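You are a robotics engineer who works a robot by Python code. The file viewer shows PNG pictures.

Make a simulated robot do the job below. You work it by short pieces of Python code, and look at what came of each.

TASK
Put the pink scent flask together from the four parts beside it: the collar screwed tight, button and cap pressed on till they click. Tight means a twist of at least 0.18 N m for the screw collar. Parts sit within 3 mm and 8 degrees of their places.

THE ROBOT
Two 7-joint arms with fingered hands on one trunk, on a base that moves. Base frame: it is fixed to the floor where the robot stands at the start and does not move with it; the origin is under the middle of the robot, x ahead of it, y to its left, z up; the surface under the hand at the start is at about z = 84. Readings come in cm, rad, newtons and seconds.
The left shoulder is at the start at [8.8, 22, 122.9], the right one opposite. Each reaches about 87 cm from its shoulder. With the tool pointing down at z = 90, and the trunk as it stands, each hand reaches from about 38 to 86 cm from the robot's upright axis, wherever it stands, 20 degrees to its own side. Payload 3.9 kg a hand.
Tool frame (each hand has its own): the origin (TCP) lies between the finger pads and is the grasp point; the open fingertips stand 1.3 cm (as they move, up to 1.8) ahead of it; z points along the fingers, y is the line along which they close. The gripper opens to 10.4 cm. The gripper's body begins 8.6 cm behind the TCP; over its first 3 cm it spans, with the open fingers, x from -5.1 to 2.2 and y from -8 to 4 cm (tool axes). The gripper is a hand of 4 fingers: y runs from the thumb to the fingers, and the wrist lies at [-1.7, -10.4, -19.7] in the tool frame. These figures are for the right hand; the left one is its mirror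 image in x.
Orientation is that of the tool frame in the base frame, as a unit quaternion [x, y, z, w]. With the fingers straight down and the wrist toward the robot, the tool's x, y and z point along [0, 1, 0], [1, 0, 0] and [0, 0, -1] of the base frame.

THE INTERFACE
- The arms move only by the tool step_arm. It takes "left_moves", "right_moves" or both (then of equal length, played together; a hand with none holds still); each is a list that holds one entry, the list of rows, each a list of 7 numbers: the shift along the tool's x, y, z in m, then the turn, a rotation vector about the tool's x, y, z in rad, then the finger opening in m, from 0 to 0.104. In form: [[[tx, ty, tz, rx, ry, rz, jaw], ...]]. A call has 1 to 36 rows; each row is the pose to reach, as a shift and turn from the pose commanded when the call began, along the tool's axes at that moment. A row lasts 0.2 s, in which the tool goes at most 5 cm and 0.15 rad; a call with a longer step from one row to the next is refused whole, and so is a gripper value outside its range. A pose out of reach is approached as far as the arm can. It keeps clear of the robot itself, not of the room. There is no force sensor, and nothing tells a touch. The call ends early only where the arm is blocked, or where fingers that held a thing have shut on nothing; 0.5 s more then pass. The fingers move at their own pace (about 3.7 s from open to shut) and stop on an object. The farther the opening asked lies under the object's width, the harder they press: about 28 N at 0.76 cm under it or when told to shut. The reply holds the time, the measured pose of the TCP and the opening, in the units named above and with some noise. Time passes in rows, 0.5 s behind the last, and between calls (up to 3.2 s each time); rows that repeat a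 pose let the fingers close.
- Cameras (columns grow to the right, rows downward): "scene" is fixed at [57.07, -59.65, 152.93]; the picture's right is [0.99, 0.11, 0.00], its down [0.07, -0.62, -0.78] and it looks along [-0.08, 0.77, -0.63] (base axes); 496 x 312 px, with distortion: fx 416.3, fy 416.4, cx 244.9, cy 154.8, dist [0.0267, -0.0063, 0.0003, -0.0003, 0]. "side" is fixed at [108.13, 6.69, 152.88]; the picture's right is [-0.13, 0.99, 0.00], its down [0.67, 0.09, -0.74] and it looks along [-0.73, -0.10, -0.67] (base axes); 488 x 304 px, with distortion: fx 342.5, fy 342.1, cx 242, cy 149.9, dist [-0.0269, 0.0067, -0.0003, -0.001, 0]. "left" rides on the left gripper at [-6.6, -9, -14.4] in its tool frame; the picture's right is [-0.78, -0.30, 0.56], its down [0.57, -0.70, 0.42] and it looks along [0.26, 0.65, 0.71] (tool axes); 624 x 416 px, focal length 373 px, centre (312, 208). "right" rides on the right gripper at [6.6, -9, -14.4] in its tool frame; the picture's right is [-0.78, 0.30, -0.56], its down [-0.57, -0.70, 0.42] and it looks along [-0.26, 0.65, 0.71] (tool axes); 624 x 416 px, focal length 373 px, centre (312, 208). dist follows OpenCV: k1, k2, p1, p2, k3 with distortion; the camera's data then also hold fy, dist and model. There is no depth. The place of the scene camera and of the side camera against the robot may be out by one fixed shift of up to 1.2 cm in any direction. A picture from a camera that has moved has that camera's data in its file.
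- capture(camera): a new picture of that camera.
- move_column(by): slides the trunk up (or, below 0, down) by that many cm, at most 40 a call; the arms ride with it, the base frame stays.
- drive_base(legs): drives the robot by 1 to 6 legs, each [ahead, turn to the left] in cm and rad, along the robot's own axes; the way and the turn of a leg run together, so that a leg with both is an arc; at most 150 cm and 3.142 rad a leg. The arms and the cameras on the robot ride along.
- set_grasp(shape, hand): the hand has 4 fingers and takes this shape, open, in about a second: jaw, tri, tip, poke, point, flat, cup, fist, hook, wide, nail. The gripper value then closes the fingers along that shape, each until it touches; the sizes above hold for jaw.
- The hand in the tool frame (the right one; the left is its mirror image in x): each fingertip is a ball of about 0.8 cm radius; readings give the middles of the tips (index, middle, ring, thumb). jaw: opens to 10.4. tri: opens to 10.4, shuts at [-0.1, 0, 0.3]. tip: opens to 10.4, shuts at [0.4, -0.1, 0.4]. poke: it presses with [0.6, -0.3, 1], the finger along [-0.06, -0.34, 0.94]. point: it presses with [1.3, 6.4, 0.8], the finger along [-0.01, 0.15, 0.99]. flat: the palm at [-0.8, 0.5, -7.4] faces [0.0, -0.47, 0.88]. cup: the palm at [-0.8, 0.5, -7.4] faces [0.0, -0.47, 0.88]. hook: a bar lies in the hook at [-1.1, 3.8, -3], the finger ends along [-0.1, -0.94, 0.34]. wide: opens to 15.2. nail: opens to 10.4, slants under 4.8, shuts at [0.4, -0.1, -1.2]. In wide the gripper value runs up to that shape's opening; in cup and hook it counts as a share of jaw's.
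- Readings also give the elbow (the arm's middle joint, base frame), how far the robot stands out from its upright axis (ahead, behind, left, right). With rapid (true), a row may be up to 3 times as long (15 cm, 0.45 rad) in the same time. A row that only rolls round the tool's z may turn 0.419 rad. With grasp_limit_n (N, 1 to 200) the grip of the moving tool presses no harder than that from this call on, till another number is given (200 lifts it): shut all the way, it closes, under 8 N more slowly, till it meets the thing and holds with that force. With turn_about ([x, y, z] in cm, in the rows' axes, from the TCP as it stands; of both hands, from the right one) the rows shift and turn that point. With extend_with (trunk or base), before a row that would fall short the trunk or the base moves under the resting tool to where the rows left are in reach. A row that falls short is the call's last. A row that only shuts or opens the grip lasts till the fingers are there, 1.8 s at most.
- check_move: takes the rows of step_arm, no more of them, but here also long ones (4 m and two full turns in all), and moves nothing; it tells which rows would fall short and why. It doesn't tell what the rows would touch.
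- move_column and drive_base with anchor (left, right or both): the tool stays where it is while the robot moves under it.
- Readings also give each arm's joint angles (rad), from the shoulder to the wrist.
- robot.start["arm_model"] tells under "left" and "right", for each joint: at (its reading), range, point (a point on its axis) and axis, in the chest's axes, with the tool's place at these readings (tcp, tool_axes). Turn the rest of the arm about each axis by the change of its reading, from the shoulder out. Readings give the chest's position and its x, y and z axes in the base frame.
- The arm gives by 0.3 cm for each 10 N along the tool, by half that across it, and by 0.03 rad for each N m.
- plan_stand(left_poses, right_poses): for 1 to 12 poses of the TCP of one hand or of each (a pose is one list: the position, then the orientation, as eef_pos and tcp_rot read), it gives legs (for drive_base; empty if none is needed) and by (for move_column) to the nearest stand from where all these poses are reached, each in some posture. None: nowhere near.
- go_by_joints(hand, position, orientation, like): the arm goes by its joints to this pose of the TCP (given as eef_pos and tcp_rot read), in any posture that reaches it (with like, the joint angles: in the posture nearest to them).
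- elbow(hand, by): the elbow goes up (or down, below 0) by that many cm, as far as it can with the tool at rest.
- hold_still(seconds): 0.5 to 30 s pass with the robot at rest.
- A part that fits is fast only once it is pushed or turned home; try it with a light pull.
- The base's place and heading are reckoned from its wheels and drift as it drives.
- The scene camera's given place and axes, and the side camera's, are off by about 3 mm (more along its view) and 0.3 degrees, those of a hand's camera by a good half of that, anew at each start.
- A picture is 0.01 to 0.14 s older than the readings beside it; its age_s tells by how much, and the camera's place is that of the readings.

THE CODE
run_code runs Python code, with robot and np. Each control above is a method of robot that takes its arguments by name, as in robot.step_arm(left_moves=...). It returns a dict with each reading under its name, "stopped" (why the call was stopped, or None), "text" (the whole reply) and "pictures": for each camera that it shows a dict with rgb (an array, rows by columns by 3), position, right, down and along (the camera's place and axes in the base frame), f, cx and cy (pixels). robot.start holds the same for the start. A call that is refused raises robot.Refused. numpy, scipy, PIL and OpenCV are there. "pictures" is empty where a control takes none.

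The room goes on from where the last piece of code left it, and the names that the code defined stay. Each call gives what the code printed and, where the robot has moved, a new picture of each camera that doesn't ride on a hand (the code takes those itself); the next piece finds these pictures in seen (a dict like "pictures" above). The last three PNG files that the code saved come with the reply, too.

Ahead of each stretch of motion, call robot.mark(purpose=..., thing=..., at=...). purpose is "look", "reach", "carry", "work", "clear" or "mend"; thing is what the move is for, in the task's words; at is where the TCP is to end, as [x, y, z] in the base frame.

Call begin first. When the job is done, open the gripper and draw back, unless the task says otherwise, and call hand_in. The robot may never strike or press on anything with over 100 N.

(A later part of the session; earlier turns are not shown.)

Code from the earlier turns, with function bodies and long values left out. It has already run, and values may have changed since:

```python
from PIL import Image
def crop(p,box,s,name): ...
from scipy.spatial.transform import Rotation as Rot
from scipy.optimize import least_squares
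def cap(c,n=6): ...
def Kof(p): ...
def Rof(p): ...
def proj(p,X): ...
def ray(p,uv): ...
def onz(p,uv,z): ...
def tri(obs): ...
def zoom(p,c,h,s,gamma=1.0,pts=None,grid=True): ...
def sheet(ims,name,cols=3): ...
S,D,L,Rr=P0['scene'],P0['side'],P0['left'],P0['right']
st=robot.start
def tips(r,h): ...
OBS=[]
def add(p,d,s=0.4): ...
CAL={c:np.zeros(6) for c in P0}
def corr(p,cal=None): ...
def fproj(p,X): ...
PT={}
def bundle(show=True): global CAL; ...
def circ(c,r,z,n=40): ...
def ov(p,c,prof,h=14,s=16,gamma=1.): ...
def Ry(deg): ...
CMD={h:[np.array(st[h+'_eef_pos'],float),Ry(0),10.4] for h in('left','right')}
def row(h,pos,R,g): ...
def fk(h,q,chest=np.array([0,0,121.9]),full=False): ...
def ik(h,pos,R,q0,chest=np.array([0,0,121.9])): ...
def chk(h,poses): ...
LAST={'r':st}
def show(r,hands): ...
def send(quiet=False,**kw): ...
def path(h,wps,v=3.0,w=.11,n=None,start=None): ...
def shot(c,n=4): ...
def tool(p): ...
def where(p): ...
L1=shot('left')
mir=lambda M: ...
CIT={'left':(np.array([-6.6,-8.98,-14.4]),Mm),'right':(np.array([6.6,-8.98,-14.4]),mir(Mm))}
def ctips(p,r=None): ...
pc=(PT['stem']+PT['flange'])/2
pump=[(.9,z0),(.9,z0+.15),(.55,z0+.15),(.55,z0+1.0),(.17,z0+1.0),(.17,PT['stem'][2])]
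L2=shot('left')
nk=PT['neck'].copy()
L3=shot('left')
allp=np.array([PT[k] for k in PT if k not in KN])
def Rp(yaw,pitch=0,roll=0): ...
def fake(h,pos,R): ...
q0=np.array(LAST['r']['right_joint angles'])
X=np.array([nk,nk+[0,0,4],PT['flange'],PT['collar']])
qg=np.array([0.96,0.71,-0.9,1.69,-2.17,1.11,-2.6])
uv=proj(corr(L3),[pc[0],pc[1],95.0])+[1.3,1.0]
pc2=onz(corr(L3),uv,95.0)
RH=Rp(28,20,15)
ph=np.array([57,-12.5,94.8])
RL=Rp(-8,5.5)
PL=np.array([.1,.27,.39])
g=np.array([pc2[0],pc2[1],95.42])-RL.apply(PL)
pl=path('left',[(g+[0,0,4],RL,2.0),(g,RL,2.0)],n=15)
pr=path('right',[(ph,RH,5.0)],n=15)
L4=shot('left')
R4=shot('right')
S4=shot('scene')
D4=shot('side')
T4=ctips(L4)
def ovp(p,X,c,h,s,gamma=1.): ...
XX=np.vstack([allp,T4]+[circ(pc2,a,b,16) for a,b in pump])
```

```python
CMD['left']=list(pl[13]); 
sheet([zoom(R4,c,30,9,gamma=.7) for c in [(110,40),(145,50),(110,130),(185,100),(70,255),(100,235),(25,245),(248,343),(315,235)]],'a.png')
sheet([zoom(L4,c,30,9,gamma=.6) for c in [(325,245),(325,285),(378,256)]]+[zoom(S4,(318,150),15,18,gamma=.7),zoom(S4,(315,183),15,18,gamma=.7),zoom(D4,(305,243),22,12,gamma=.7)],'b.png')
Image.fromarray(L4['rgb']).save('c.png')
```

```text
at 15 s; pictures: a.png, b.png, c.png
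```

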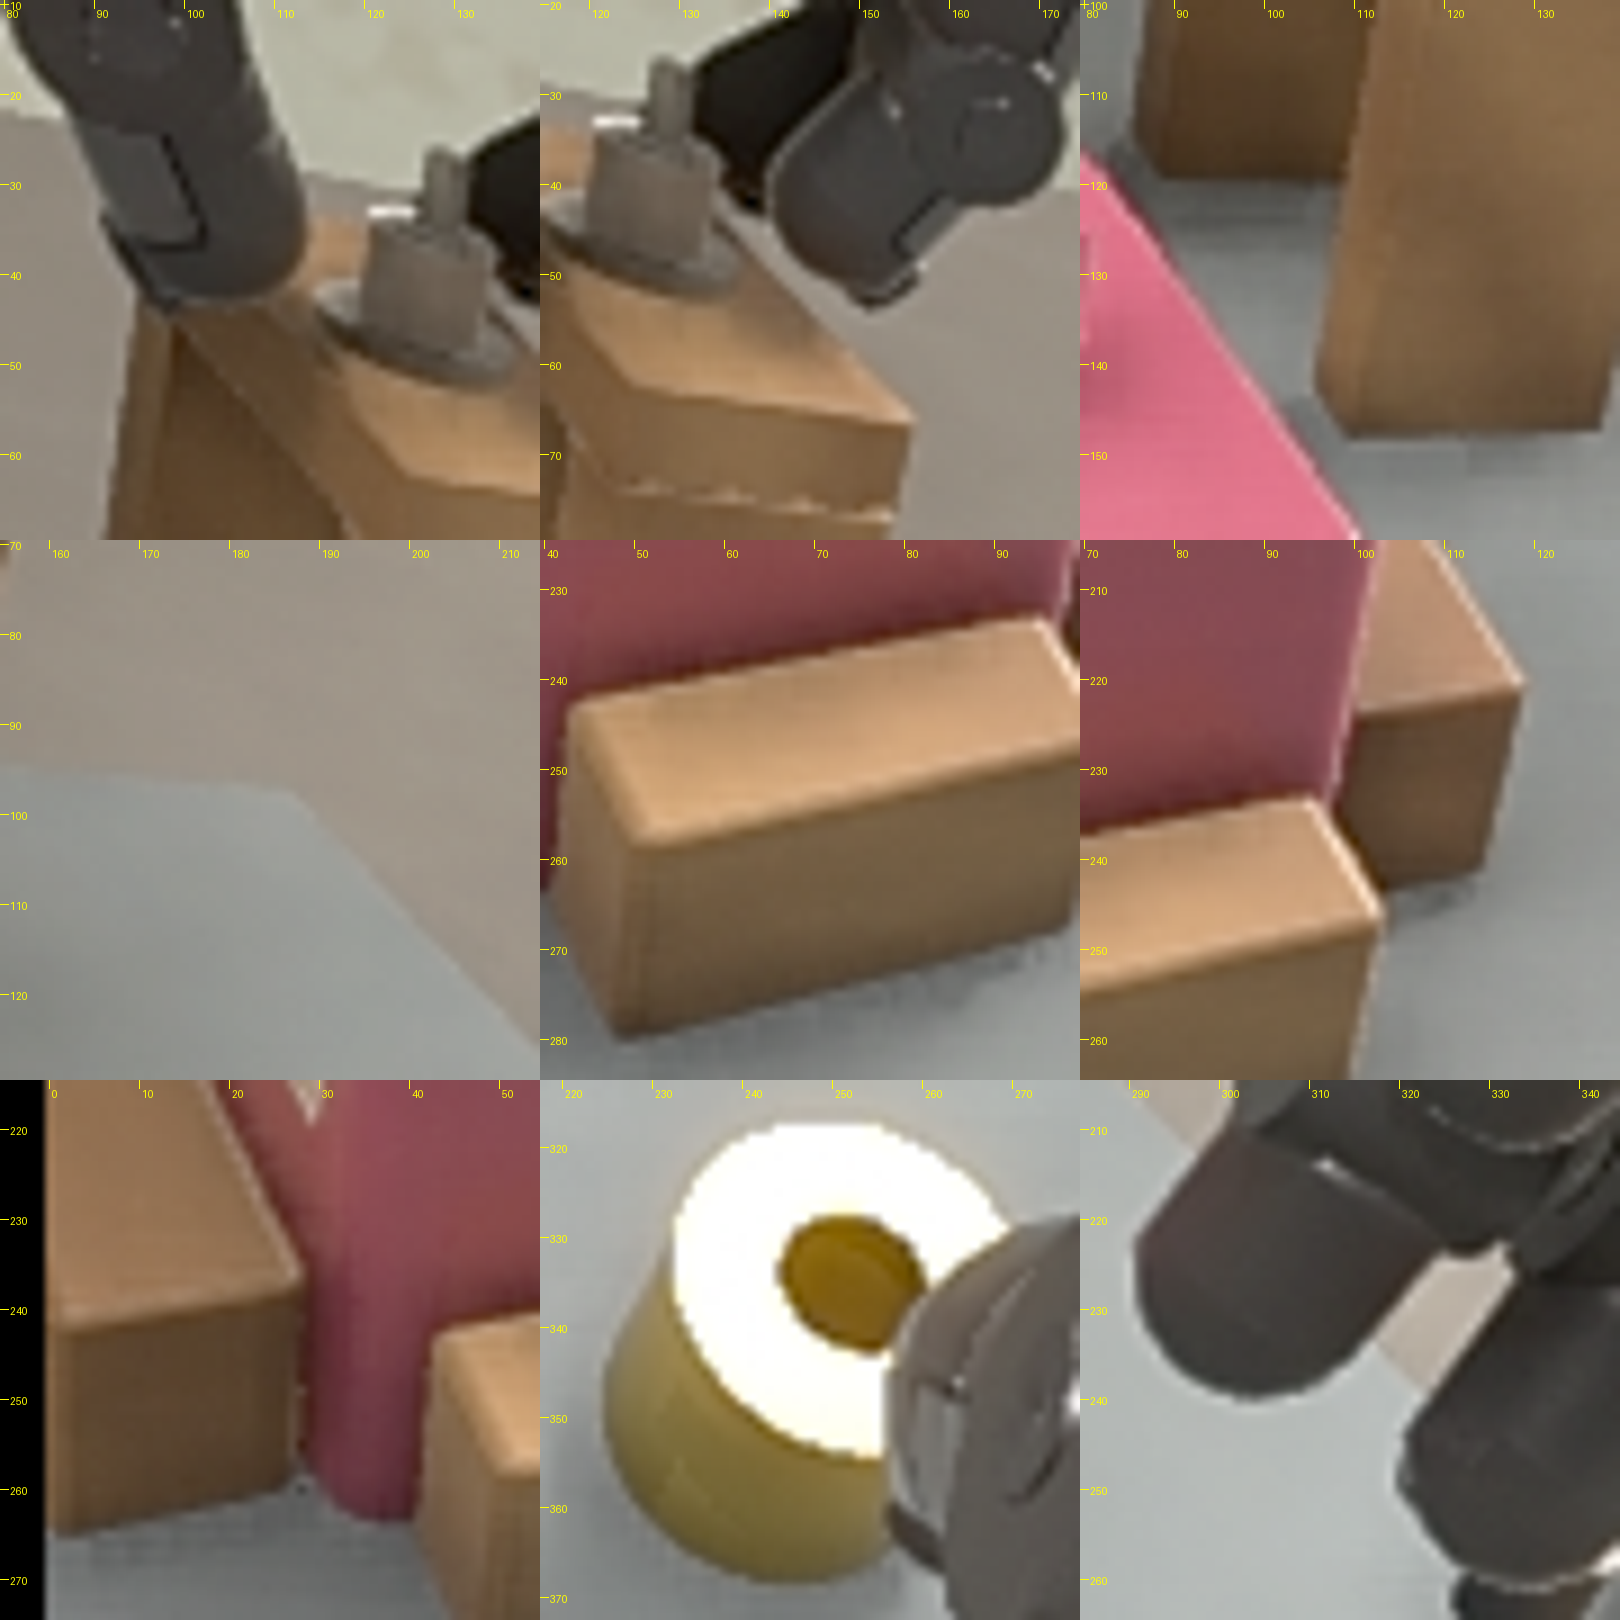

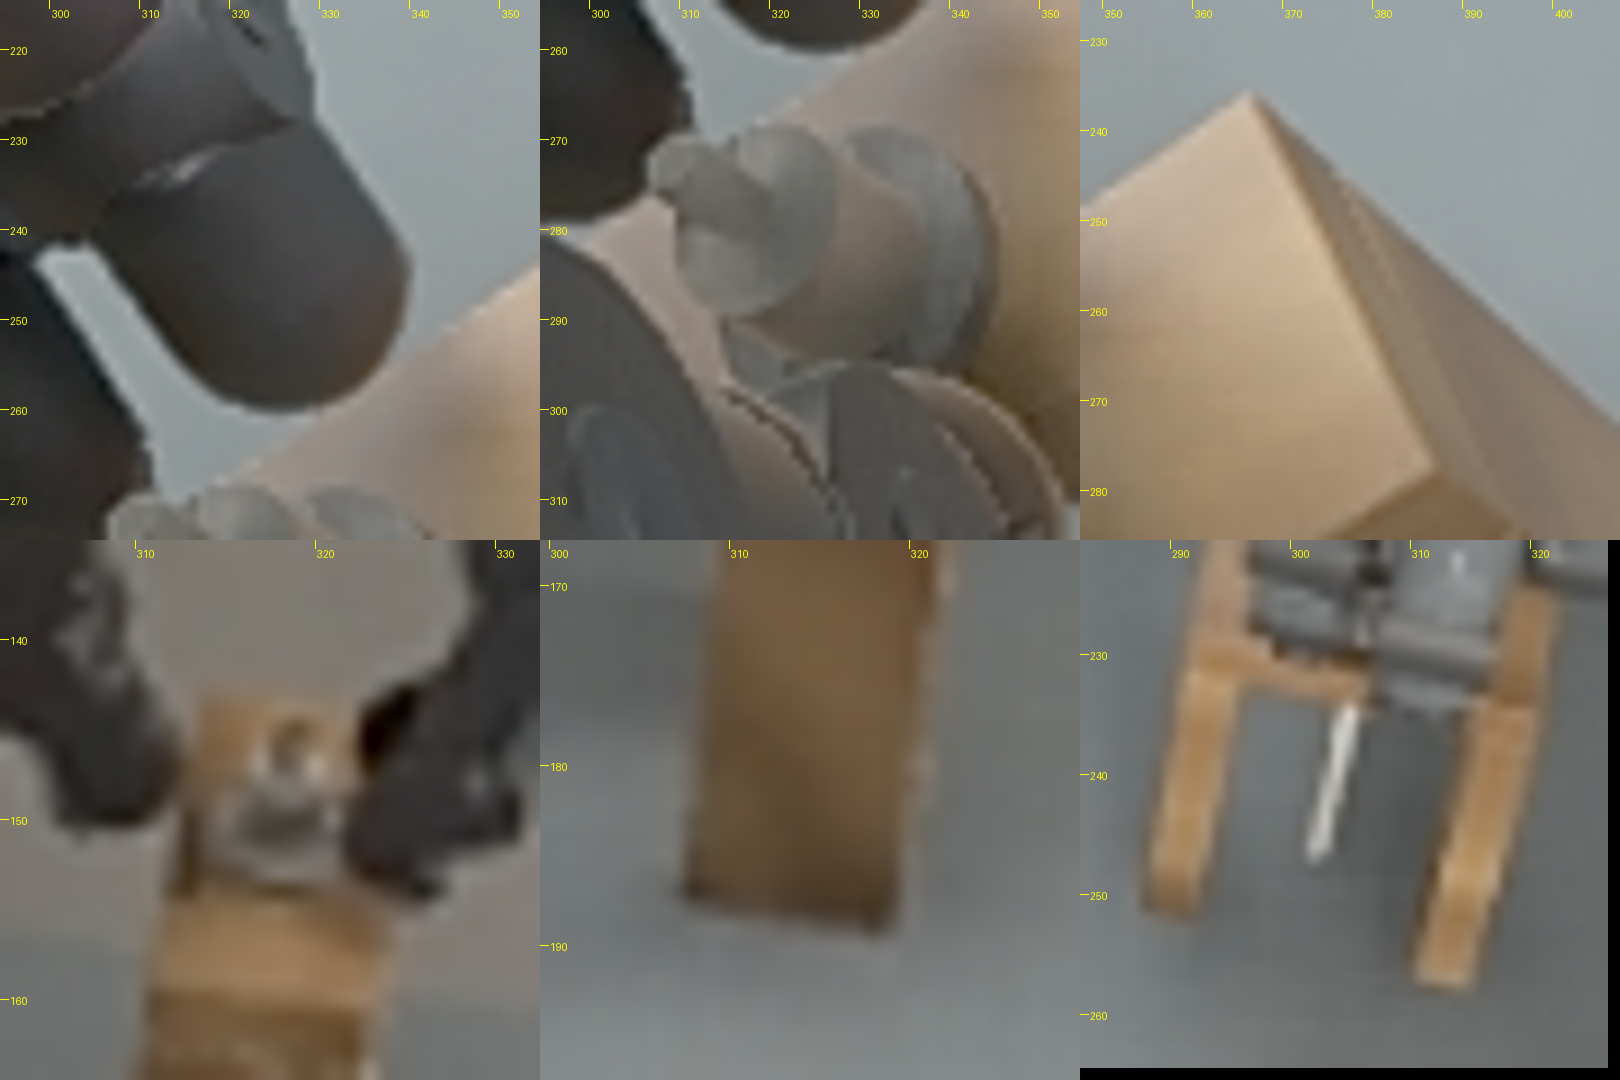

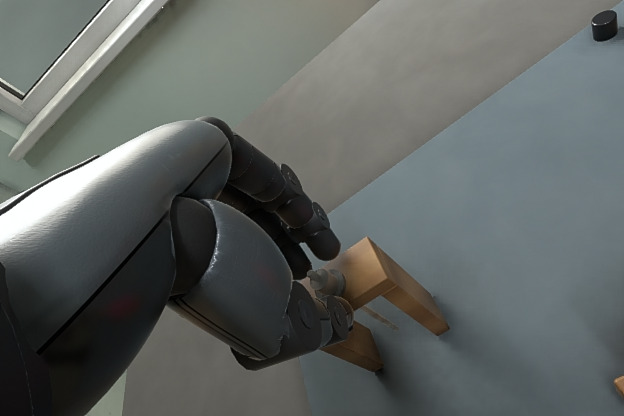

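```python
TP={}  # name -> (picture, tool coords)
L['read']=st; Rr['read']=st
def tp(n,p,i): TP[n]=(p,np.array(p['read'][p['cam']+'_fingertips'][i],float))
for n,p,i in [('Rth0',Rr,3),('Rri0',Rr,2),('Rin0',Rr,0),('Lth0',L,3),('Lin0',L,0),('Lin1',L1,0),('Lmi1',L1,1),('Lin4',L4,0),('Lth4',L4,3),('Rin4',R4,0),('Rmi4',R4,1)]: tp(n,p,i)
add(R4,dict(stem4=(129.05,26.9),r3=(125.2,62.05),r4=(156.3,66.2),f3=(109.3,148.4),f4=(137.7,147.3),m2=(187.05,97.6),a1=(48.6,280.3),a2=(98.3,267.4),collar=(252.6,335.3),neck=(63.5,118.75)),.4)
add(R4,dict(Lth4=(103.7,33.2),Lin4=(150.05,42.05),Rin4=(303.95,226.7),Rmi4=(333.8,246.9)),.6)
add(L4,dict(Lin4=(325.6,245.6),stem4=(309.4,272.9),r4=(366.5,235.4),r3=(387.05,277.6)),.5); add(L4,dict(button=(605,17),f3=(449,328)),1.)
add(S4,dict(Lth4=(308.8,147),Lin4=(325.2,150.2),r3=(310.7,159.5),r1=(313.8,142.8),f3=(307.4,187.9),f4=(319.4,189.55),a1=(256.3,223.5),a2=(269.7,226.2)),.4)
add(L2,dict(r4=(366.7,233.9),r3=(389.9,276.7)),.5)
add(L3,dict(r2=(365.1,329.7),r4=(432.9,288.9),r3=(453.9,323.5),r1=(380.3,364.9)),.5)
def ttool(p,e=None):
    e=p.get('e',np.zeros(6)) if e is None else e
    if 'tool' not in p: p['tool']=tool(p)
    pos,R=p['tool']; return pos+e[:3],Rot.from_rotvec(e[3:])*R
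def corr(p,cal=None,e=None):
    cal=cal or CAL
    m=cal[p['cam']]; q={k:p[k] for k in p if k in('f','fy','cx','cy','dist','cam')}
    if p['cam'] in('scene','side'):
        if 'R0' not in p: p['R0']=Rof(p)
        R=p['R0']; pos=np.array(p['position'])+cal['shift']
    else:
        tp_,Rt=ttool(p,e); t,Rc=CIT[p['cam']]; R=(Rt*Rc).as_matrix().T; pos=tp_+Rt.apply(t)
    q['position']=pos+R.T@m[:3]; q['R']=Rot.from_rotvec(m[3:]).as_matrix()@R
    q['right'],q['down'],q['along']=q['R']
    return q
def fproj(p,X):
    Xc=(np.asarray(X)-p['position'])@p['R'].T; x=Xc[...,0]/Xc[...,2]; y=Xc[...,1]/Xc[...,2]
    if 'dist' in p:
        k1,k2,p1,p2,k3=p['dist']; r2=x*x+y*y; g=1+k1*r2+k2*r2*r2
        x,y=x*g+2*p1*x*y+p2*(r2+2*x*x), y*g+p1*(r2+2*y*y)+2*p2*x*y
    return np.stack([p['f']*x+p['cx'],p.get('fy',p['f'])*y+p['cy']],-1)
ES=np.array([.12,.12,.1,.003,.003,.003])
def bundle(show=True):
    global CAL
    names=sorted({o[0] for o in OBS}); cams=['scene','side','left','right']
    hp=list({id(p):p for p in [o[1] for o in OBS]+[v[0] for v in TP.values()] if p['cam'] in('left','right')}.values())
    x0=[np.concatenate([CAL[c] for c in cams]+[CAL['shift']])]
    for n in names:
        if n in PT: x0.append(PT[n])
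        elif n in TP: a,R=ttool(TP[n][0]); x0.append(a+R.apply(TP[n][1]))
        else: x0.append(tri([(corr(o[1]),o[2]) for o in OBS if o[0]==n])[0])
    x0+=[p.get('e',np.zeros(6)) for p in hp]; k0=27+3*len(names)
    def unpack(x):
        cal={c:x[6*i:6*i+6] for i,c in enumerate(cams)}; cal['shift']=x[24:27]
        return cal,{n:x[27+3*i:30+3*i] for i,n in enumerate(names)},{id(p):x[k0+6*i:k0+6*i+6] for i,p in enumerate(hp)}
    def res(x):
        cal,pt,E=unpack(x); out=[]; cache={}
        for n,p,uv,s in OBS:
            if id(p) not in cache: cache[id(p)]=corr(p,cal,E.get(id(p)))
            out.append((fproj(cache[id(p)],pt[n])-uv)/s)
        for c in cams:
            k=1 if c in('scene','side') else .55
            out.append(cal[c]/(k*np.array([.2,.2,.35,.004,.004,.004])))
        out.append(cal['shift']/.7)
        for e in E.values(): out.append(e/ES)
        for n,(p,t) in TP.items():
            if n in pt: a,R=ttool(p,E[id(p)]); out.append((pt[n]-a-R.apply(t))/.06)
        for grp in(['m1','m2','m3','m4','f3','f4','a1','a2'],['r1','r2','r3','r4']):
            zs=np.array([pt[m][2] for m in grp]); out.append((zs-zs.mean())/.03)
        return np.concatenate(out)
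    sol=least_squares(res,np.concatenate(x0),x_scale='jac',max_nfev=8)
    cal,pt,E=unpack(sol.x); CAL=cal; PT.update(pt)
    for p in hp: p['e']=E[id(p)]
    cov=np.linalg.inv(sol.jac.T@sol.jac); _,sd,se=unpack(np.sqrt(np.diag(cov)))
    print('cost',sol.cost,len(sol.fun)-len(sol.x))
    if show:
        for k in cal: print(k,np.round(cal[k],4))
        for n in names: print(n,np.round(pt[n],2),np.round(sd[n],2),[ (o[1]['cam'],np.round(fproj(corr(o[1]),pt[n])-o[2],1).tolist()) for o in OBS if o[0]==n and np.abs(fproj(corr(o[1]),pt[n])-o[2]).max()>1.5*o[3]])
        for p in hp:
            h=p['cam']; a,R=ttool(p)
            print(h,p['read']['time_s'],'true',a,'e',p['e'],'true-read',a-p['read'][h+'_eef_pos'],'true-cmd',a-p['cmd'][h][0] if 'cmd' in p else '')
bundle()
def ctips(p,r=None):
    r=r or p.get('read',st); pos,R=ttool(p); return R.apply(np.array(r[p['cam']+'_fingertips']))+pos
print(ctips(L2),ctips(L4))
```

```text
cost 39.56664618488465 120
scene [-0.143 -0.001 -0.053  0.003  0.002 -0.004]
side [ 0.015  0.081 -0.208 -0.003 -0.003 -0.002]
left [-0.116  0.064 -0.249  0.001  0.002  0.001]
right [ 0.132 -0.015 -0.109  0.001 -0.     0.002]
shift [-0.479  0.011 -0.028]
Lin0 [ 63.63  17.39 116.86] [0.08 0.08 0.08] []
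Lin1 [67.03 13.32 99.13] [0.07 0.07 0.08] []
Lin4 [66.06 13.46 95.69] [0.07 0.06 0.07] [('scene', [-0.5, 0.7])]
Lmi1 [67.26 15.26 99.21] [0.08 0.07 0.09] []
Lth0 [ 51.67  18.6  117.03] [0.09 0.09 0.09] []
Lth4 [62.69 14.78 95.47] [0.07 0.08 0.07] []
Rin0 [ 59.25 -20.95 121.41] [0.1  0.1  0.09] []
Rin4 [ 59.16 -10.65  96.81] [0.1  0.08 0.08] []
Rmi4 [ 60.19 -12.4   96.39] [0.1  0.08 0.09] []
Rri0 [ 59.31 -25.65 121.74] [0.09 0.1  0.09] []
Rth0 [ 47.36 -22.16 121.56] [0.09 0.1  0.09] []
a1 [52.28 -0.23 85.59] [0.07 0.08 0.1 ] []
a2 [55.17 -0.62 85.59] [0.08 0.08 0.1 ] []
button [ 73.18 -10.14  87.02] [0.08 0.08 0.1 ] []
cap [48.05 -4.55 90.46] [0.09 0.09 0.12] []
collar [ 59.21 -11.34  87.42] [0.08 0.07 0.1 ] []
f3 [63.17 12.05 85.59] [0.08 0.09 0.1 ] []
f4 [65.92 11.73 85.59] [0.09 0.1  0.1 ] []
flange [64.93 14.71 94.54] [0.08 0.07 0.11] []
m1 [46.79 25.72 85.58] [0.11 0.13 0.1 ] []
m2 [79.34 21.19 85.59] [0.11 0.1  0.1 ] []
m3 [ 41.13 -15.73  85.59] [0.1 0.1 0.1] []
m4 [ 73.6  -20.17  85.58] [0.1 0.1 0.1] []
neck [54.24  3.58 94.72] [0.07 0.08 0.08] []
r1 [63.92 17.83 94.43] [0.07 0.07 0.08] []
r2 [66.61 17.46 94.46] [0.07 0.07 0.08] [('side', [-0.1, 0.5])]
r3 [63.11 11.97 94.42] [0.07 0.06 0.07] [('scene', [0.1, -0.7])]
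r4 [65.81 11.59 94.45] [0.07 0.06 0.07] [('scene', [-0.5, -0.2]), ('side', [0.0, 0.6])]
stem [64.89 14.71 96.34] [0.07 0.07 0.09] []
stem4 [64.74 14.65 96.36] [0.08 0.07 0.08] []
tube [64.95 14.72 86.6 ] [0.08 0.07 0.12] []
left 0.0 true [ 57.717  18.58  117.131] e [-0.063  0.012  0.013 -0.    -0.001 -0.001] true-read [-0.043 -0.04   0.051] true-cmd 
right 0.0 true [ 53.371 -22.156 121.755] e [ 0.021  0.026 -0.147 -0.001  0.001  0.002] true-read [0.071 0.044 0.105] true-cmd 
left 4.2 true [64.925 14.504 99.557] e [-0.05   0.029  0.052 -0.001 -0.001  0.001] true-read [-0.175  0.124 -0.033] true-cmd [ 0.088 -0.008  0.057]
right 14.9 true [ 56.899 -12.932  95.968] e [-0.067  0.019 -0.055 -0.001  0.001  0.001] true-read [-0.001  0.098 -0.022] true-cmd [-0.101 -0.432  1.168]
left 14.9 true [64.446 14.547 95.834] e [ 0.043 -0.145  0.043  0.     0.     0.002] true-read [-0.044  0.007  0.014] true-cmd [-0.077 -0.008  0.052]
left 7.5 true [64.622 14.623 95.8  ] e [ 0.144  0.028  0.092 -0.    -0.    -0.   ] true-read [ 0.032  0.193 -0.02 ] true-cmd [-0.038  0.102 -0.   ]
left 9.7 true [ 64.813  14.591 105.952] e [-0.013  0.031  0.003  0.     0.     0.   ] true-read [-0.157  0.151 -0.028] true-cmd [-0.197  0.07  -0.048]
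[[ 65.506  13.679  95.336]
 [ 65.645  15.568  95.326]
 [ 64.357  17.711 101.722]
 [ 63.767  14.796  95.523]] [[ 65.977  13.522  95.598]
 [ 66.353  15.327  95.71 ]
 [ 63.62   17.694 101.099]
 [ 62.697  14.804  95.507]]
at 15 s; pictures: none, as the robot has not moved
```

```python
g=CMD['left'][0]+[0,.04,-.25]
r=send(left=[(g,RL,1.6),(g,RL,0),(g,RL,0)],grasp_limit_n=5)
L5=shot('left');R5=shot('right');S5=shot('scene');D5=shot('side'); where(L5); where(R5); R5['e']=R4['e']; T5=ctips(L5); print(T5)
z0=94.44; pc2=PT['stem4'].copy()
pump=[(.9,z0),(.9,z0+.15),(.55,z0+.15),(.55,z0+1.02),(.17,z0+1.02),(.17,z0+1.9)]
allp=np.array([PT[k] for k in PT if k not in TP and k not in('stem','stem4','flange','tube')])
XX=np.vstack([allp,T5]+[circ(pc2,a,b,16) for a,b in pump+[(.17,86.6)]])
sheet([ovp(L5,XX,pc2-[0,0,3],70,5,.6),ovp(R5,XX,pc2-[0,0,1],35,10,.7),ovp(S5,XX,pc2,20,16,.7),ovp(D5,XX,pc2-[0,0,4],25,14,.7)],'b.png',2)
```

```text
left t 17.0 pos [64.6  14.41 95.55] d [ 0.08 -0.18 -0.1 ] drot(base) [ 0.     0.004 -0.006] gap 0.61 
   tips [[-0.8, 1.03, 0.51], [1.09, 1.05, 0.39], [2.96, -0.6, -5.95], [-0.01, -1.08, 0.24]] q [0.808, 0.965, -0.955, 1.88, 0.602, -1.093, 0.997]
{"left joints allow a turn about the tool's z of": [2.618, -2.269]}
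left settled [64.639 14.526 95.425] d [ 0.116 -0.068 -0.228] drot [ 1.9  1.9 -3.5] mrad
right settled [ 57.021 -13.155  95.847] d [ 0.021 -0.655  1.047] drot [-23.2  13.6 -40.6] mrad
[[ 65.587  13.582  95.013]
 [ 65.865  15.451  95.137]
 [ 63.917  17.611 101.298]
 [ 63.596  14.667  95.085]]
at 17 s; pictures: scene, side, b.png
```

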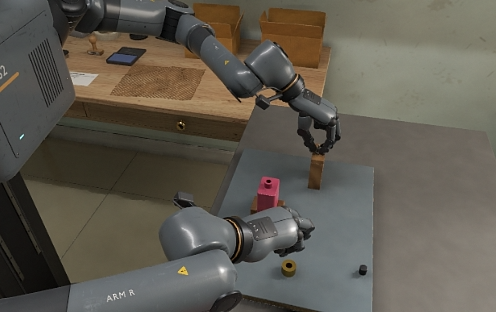

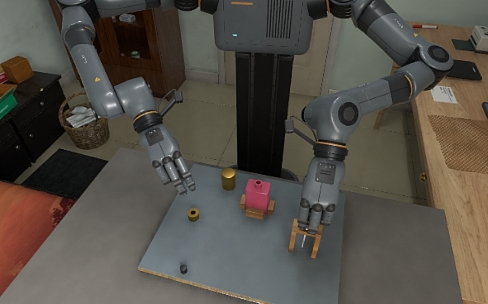

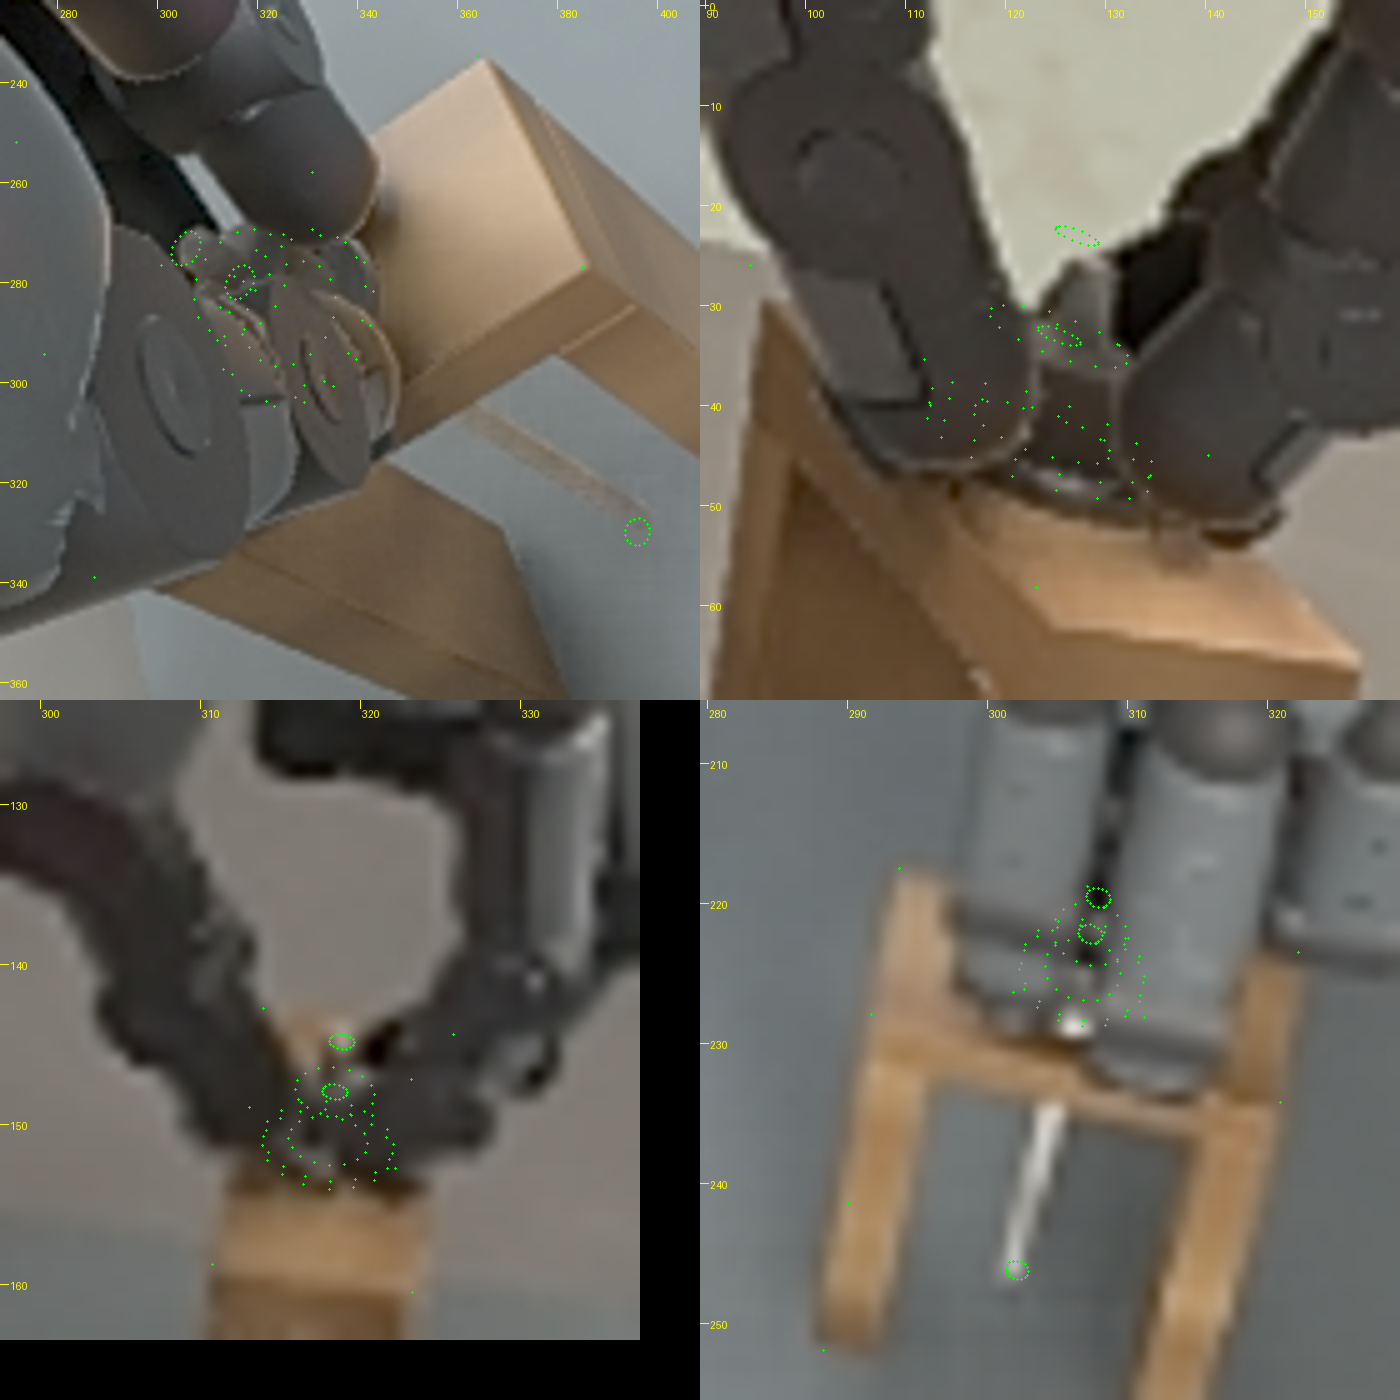

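```python
nk=PT['neck'].copy()
robot.mark(purpose='carry',thing='pump',at=[float(nk[0]-.3),float(nk[1]),95.9])
g5=CMD['left'][0].copy()
r=send(left=path('left',[(g5+[0,0,6.5],RL,0)],n=8))
def still(p,old):
    p['tool']=ttool(old); p['e']=np.zeros(6); return p
L6=shot('left');R6=still(shot('right'),R4);S6=shot('scene');D6=shot('side'); where(L6)
XX=np.vstack([allp]+[circ(pc2,a,b+6.5,16) for a,b in pump+[(.17,86.6)]]); c=pc2+[0,0,2]
sheet([zoom(L5,(340,290),70,5,.6),zoom(L6,(340,290),70,5,.6),ovp(S6,XX,c,30,11,.7),ovp(D6,XX,c,28,12,.7)],'b.png',2)
```

```text
left t 18.9 pos [ 64.65  14.61 102.22] d [0.13 0.02 0.07] drot(base) [ 0.     0.004 -0.004] gap 0.47 
   tips [[-0.85, 1.01, 0.32], [1.09, 1.05, 0.39], [3.03, -0.5, -6.17], [-0.05, -0.95, 0.34]] q [0.89, 1.004, -0.878, 1.93, 0.735, -1.199, 0.953]
{"left joints allow a turn about the tool's z of": [2.618, -2.269]}
left settled [ 64.645  14.75  102.18 ] d [0.122 0.155 0.027] drot [ 0.1 -0.2 -1. ] mrad
at 19 s; pictures: scene, side, b.png
```

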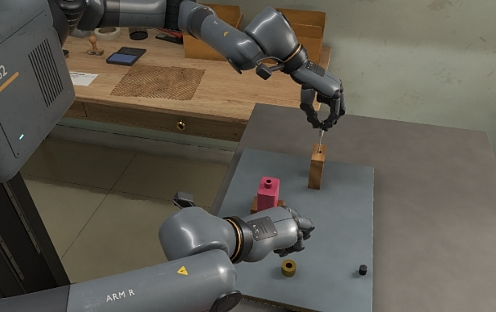

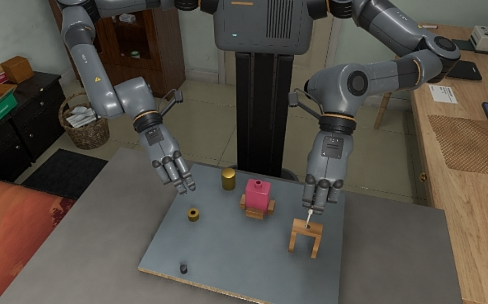

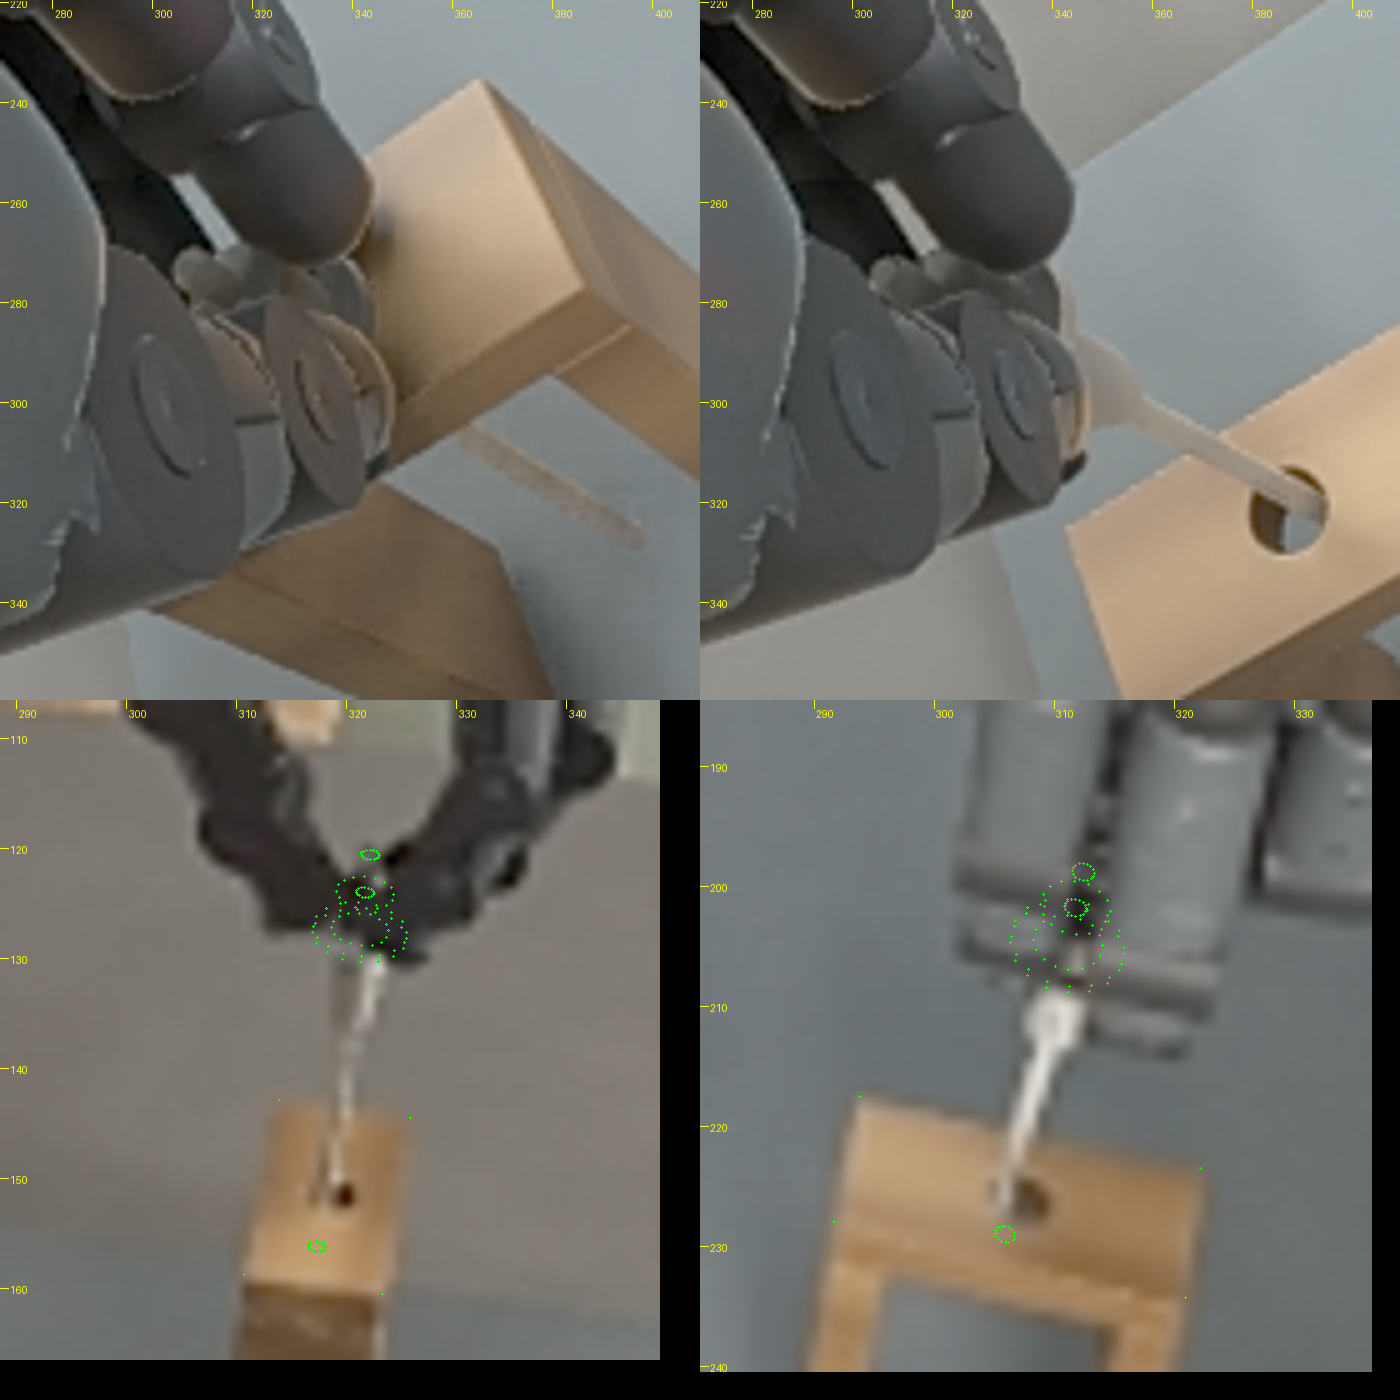

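```python
g6=CMD['left'][0].copy()
off=np.array([64.86,14.55])-g6[:2]
t=np.array([nk[0]-off[0],nk[1]-off[1],g5[2]+8.9])
mid=(g6+t)/2
r=send(left=path('left',[(g6+[0,0,2.8],RL,0),([mid[0],mid[1],g5[2]+11],RL,0),(t,RL,0)],n=14))
L7=shot('left');R7=still(shot('right'),R4);S7=shot('scene');D7=shot('side'); where(L7)
pump2=pump+[(.17,86.6),(.45,92.6)]
XX=np.vstack([allp,circ(nk,.5,nk[2],16)]+[circ(nk,a,b+8.9,16) for a,b in pump2]); c=nk+[0,0,4.5]
sheet([zoom(L7,(360,300),70,5,.6,pts=proj(corr(L7),XX)),ovp(R7,XX,nk+[0,0,3],70,5,.7),ovp(S7,XX,c,30,11,.7),ovp(D7,XX,c,28,12,.7)],'b.png',2)
```

```text
left t 22.2 pos [ 53.93   3.59 104.61] d [ 0.03 -0.03  0.06] drot(base) [ 0.     0.004 -0.004] gap 0.47 
   tips [[-0.82, 0.9, 0.43], [1.09, 1.05, 0.39], [3.03, -0.5, -6.17], [-0.05, -0.95, 0.34]] q [0.962, 0.869, -0.974, 2.234, 0.613, -1.531, 1.258]
{"left joints allow a turn about the tool's z of": [4.189, -1.571]}
left settled [ 54.034   3.656 104.573] d [0.136 0.032 0.02 ] drot [-1.1  3.4 -2.6] mrad
at 22 s; pictures: scene, side, b.png
```

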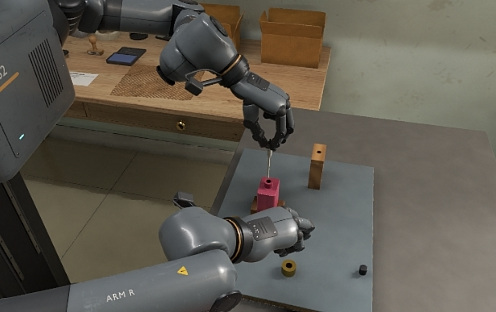

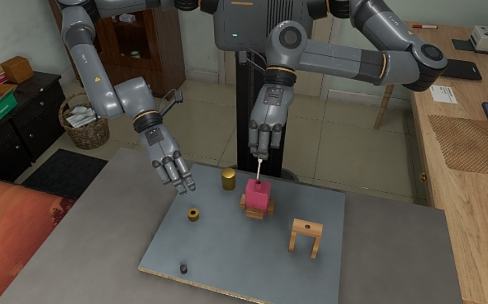

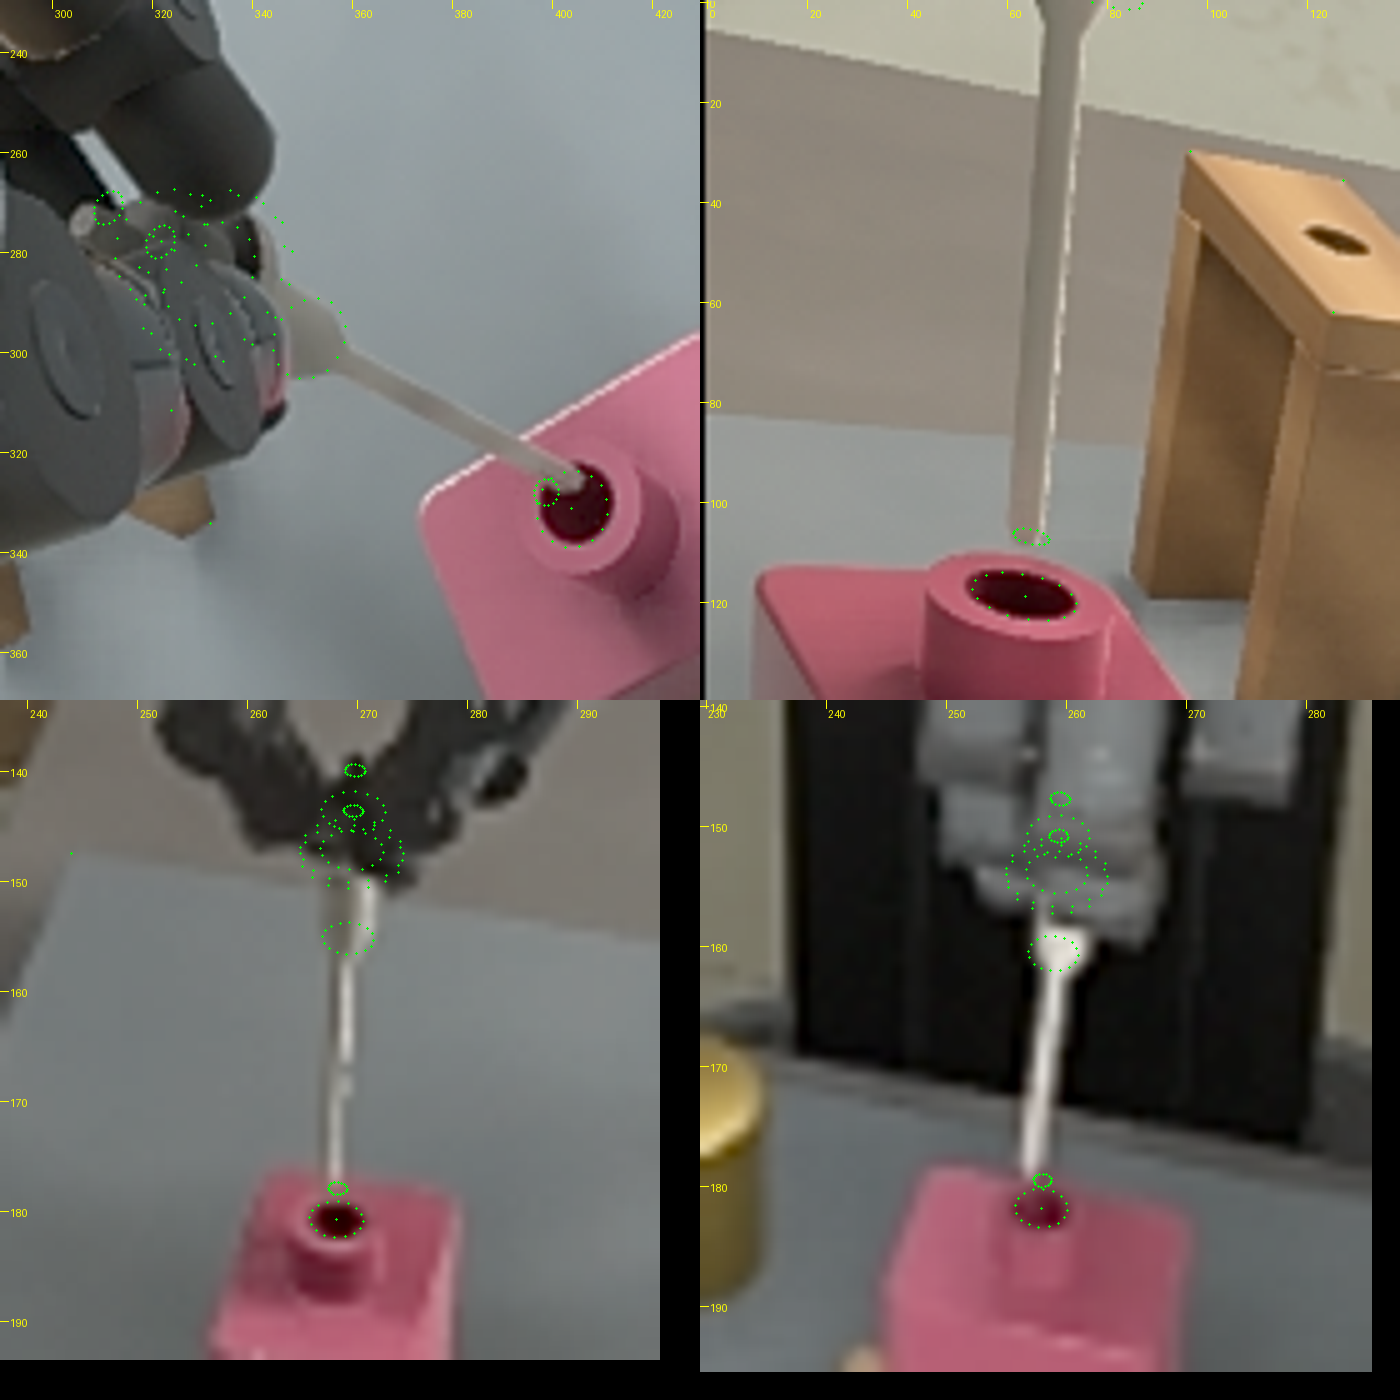

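```python
te,e=tri([(corr(R7),(64.2,106.3)),(corr(D7),(257.1,178.9)),(corr(S7),(267.7,177.9))]); print(te-nk,e)
ho,e=tri([(corr(R7),(70.7,6)),(corr(D7),(258.7,162.3)),(corr(S7),(268.9,157))]); print(ho-nk,e)
g7=CMD['left'][0].copy()
d1=np.r_[-(te-nk)[:2]*.6,-1.2]; d2=np.r_[-(ho-nk)[:2]*.7,-6.4]; d3=np.r_[d2[:2],-8.62]
print(d1,d2)
assert np.abs(d1[:2]).max()<.25 and np.abs(d2[:2]).max()<.2
r=send(left=path('left',[(g7+d1,RL,0),(g7+d2,RL,0),(g7+d3,RL,0)],n=14))
L8=shot('left');R8=still(shot('right'),R4);S8=shot('scene');D8=shot('side'); where(L8)
XX=np.vstack([allp]+[circ(nk,a,b+nk[2]-z0,16) for a,b in pump]); c=nk+[0,0,.5]
sheet([zoom(L8,(340,290),70,5,.6),ovp(R8,XX,c,44,8,.7),ovp(S8,XX,c,20,16,.7),ovp(D8,XX,c,20,16,.7)],'b.png',2)
```

```text
[-0.098 -0.192  0.914] [array([0.72, 0.29]), array([ 0.17, -0.16]), array([-0.  ,  0.12])]
[-0.08   0.028  6.261] [array([2.25, 1.15]), array([ 0.32, -0.21]), array([-0.22,  0.11])]
[ 0.059  0.115 -1.2  ] [ 0.056 -0.02  -6.4  ]
left t 25.1 pos [53.98  3.66 96.12] d [0.03 0.06 0.19] drot(base) [ 0.     0.004 -0.004] gap 0.41 
   tips [[-0.82, 0.9, 0.43], [1.13, 1.01, 0.42], [3.03, -0.5, -6.17], [-0.11, -1.0, 0.3]] q [0.85, 0.852, -1.127, 2.162, 0.408, -1.384, 1.312]
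{"left joints allow a turn about the tool's z of": [4.189, -1.571]}
left settled [54.108  3.733 96.009] d [0.154 0.129 0.076] drot [-0.5  1.4  0.1] mrad
at 25 s; pictures: scene, side, b.png
```

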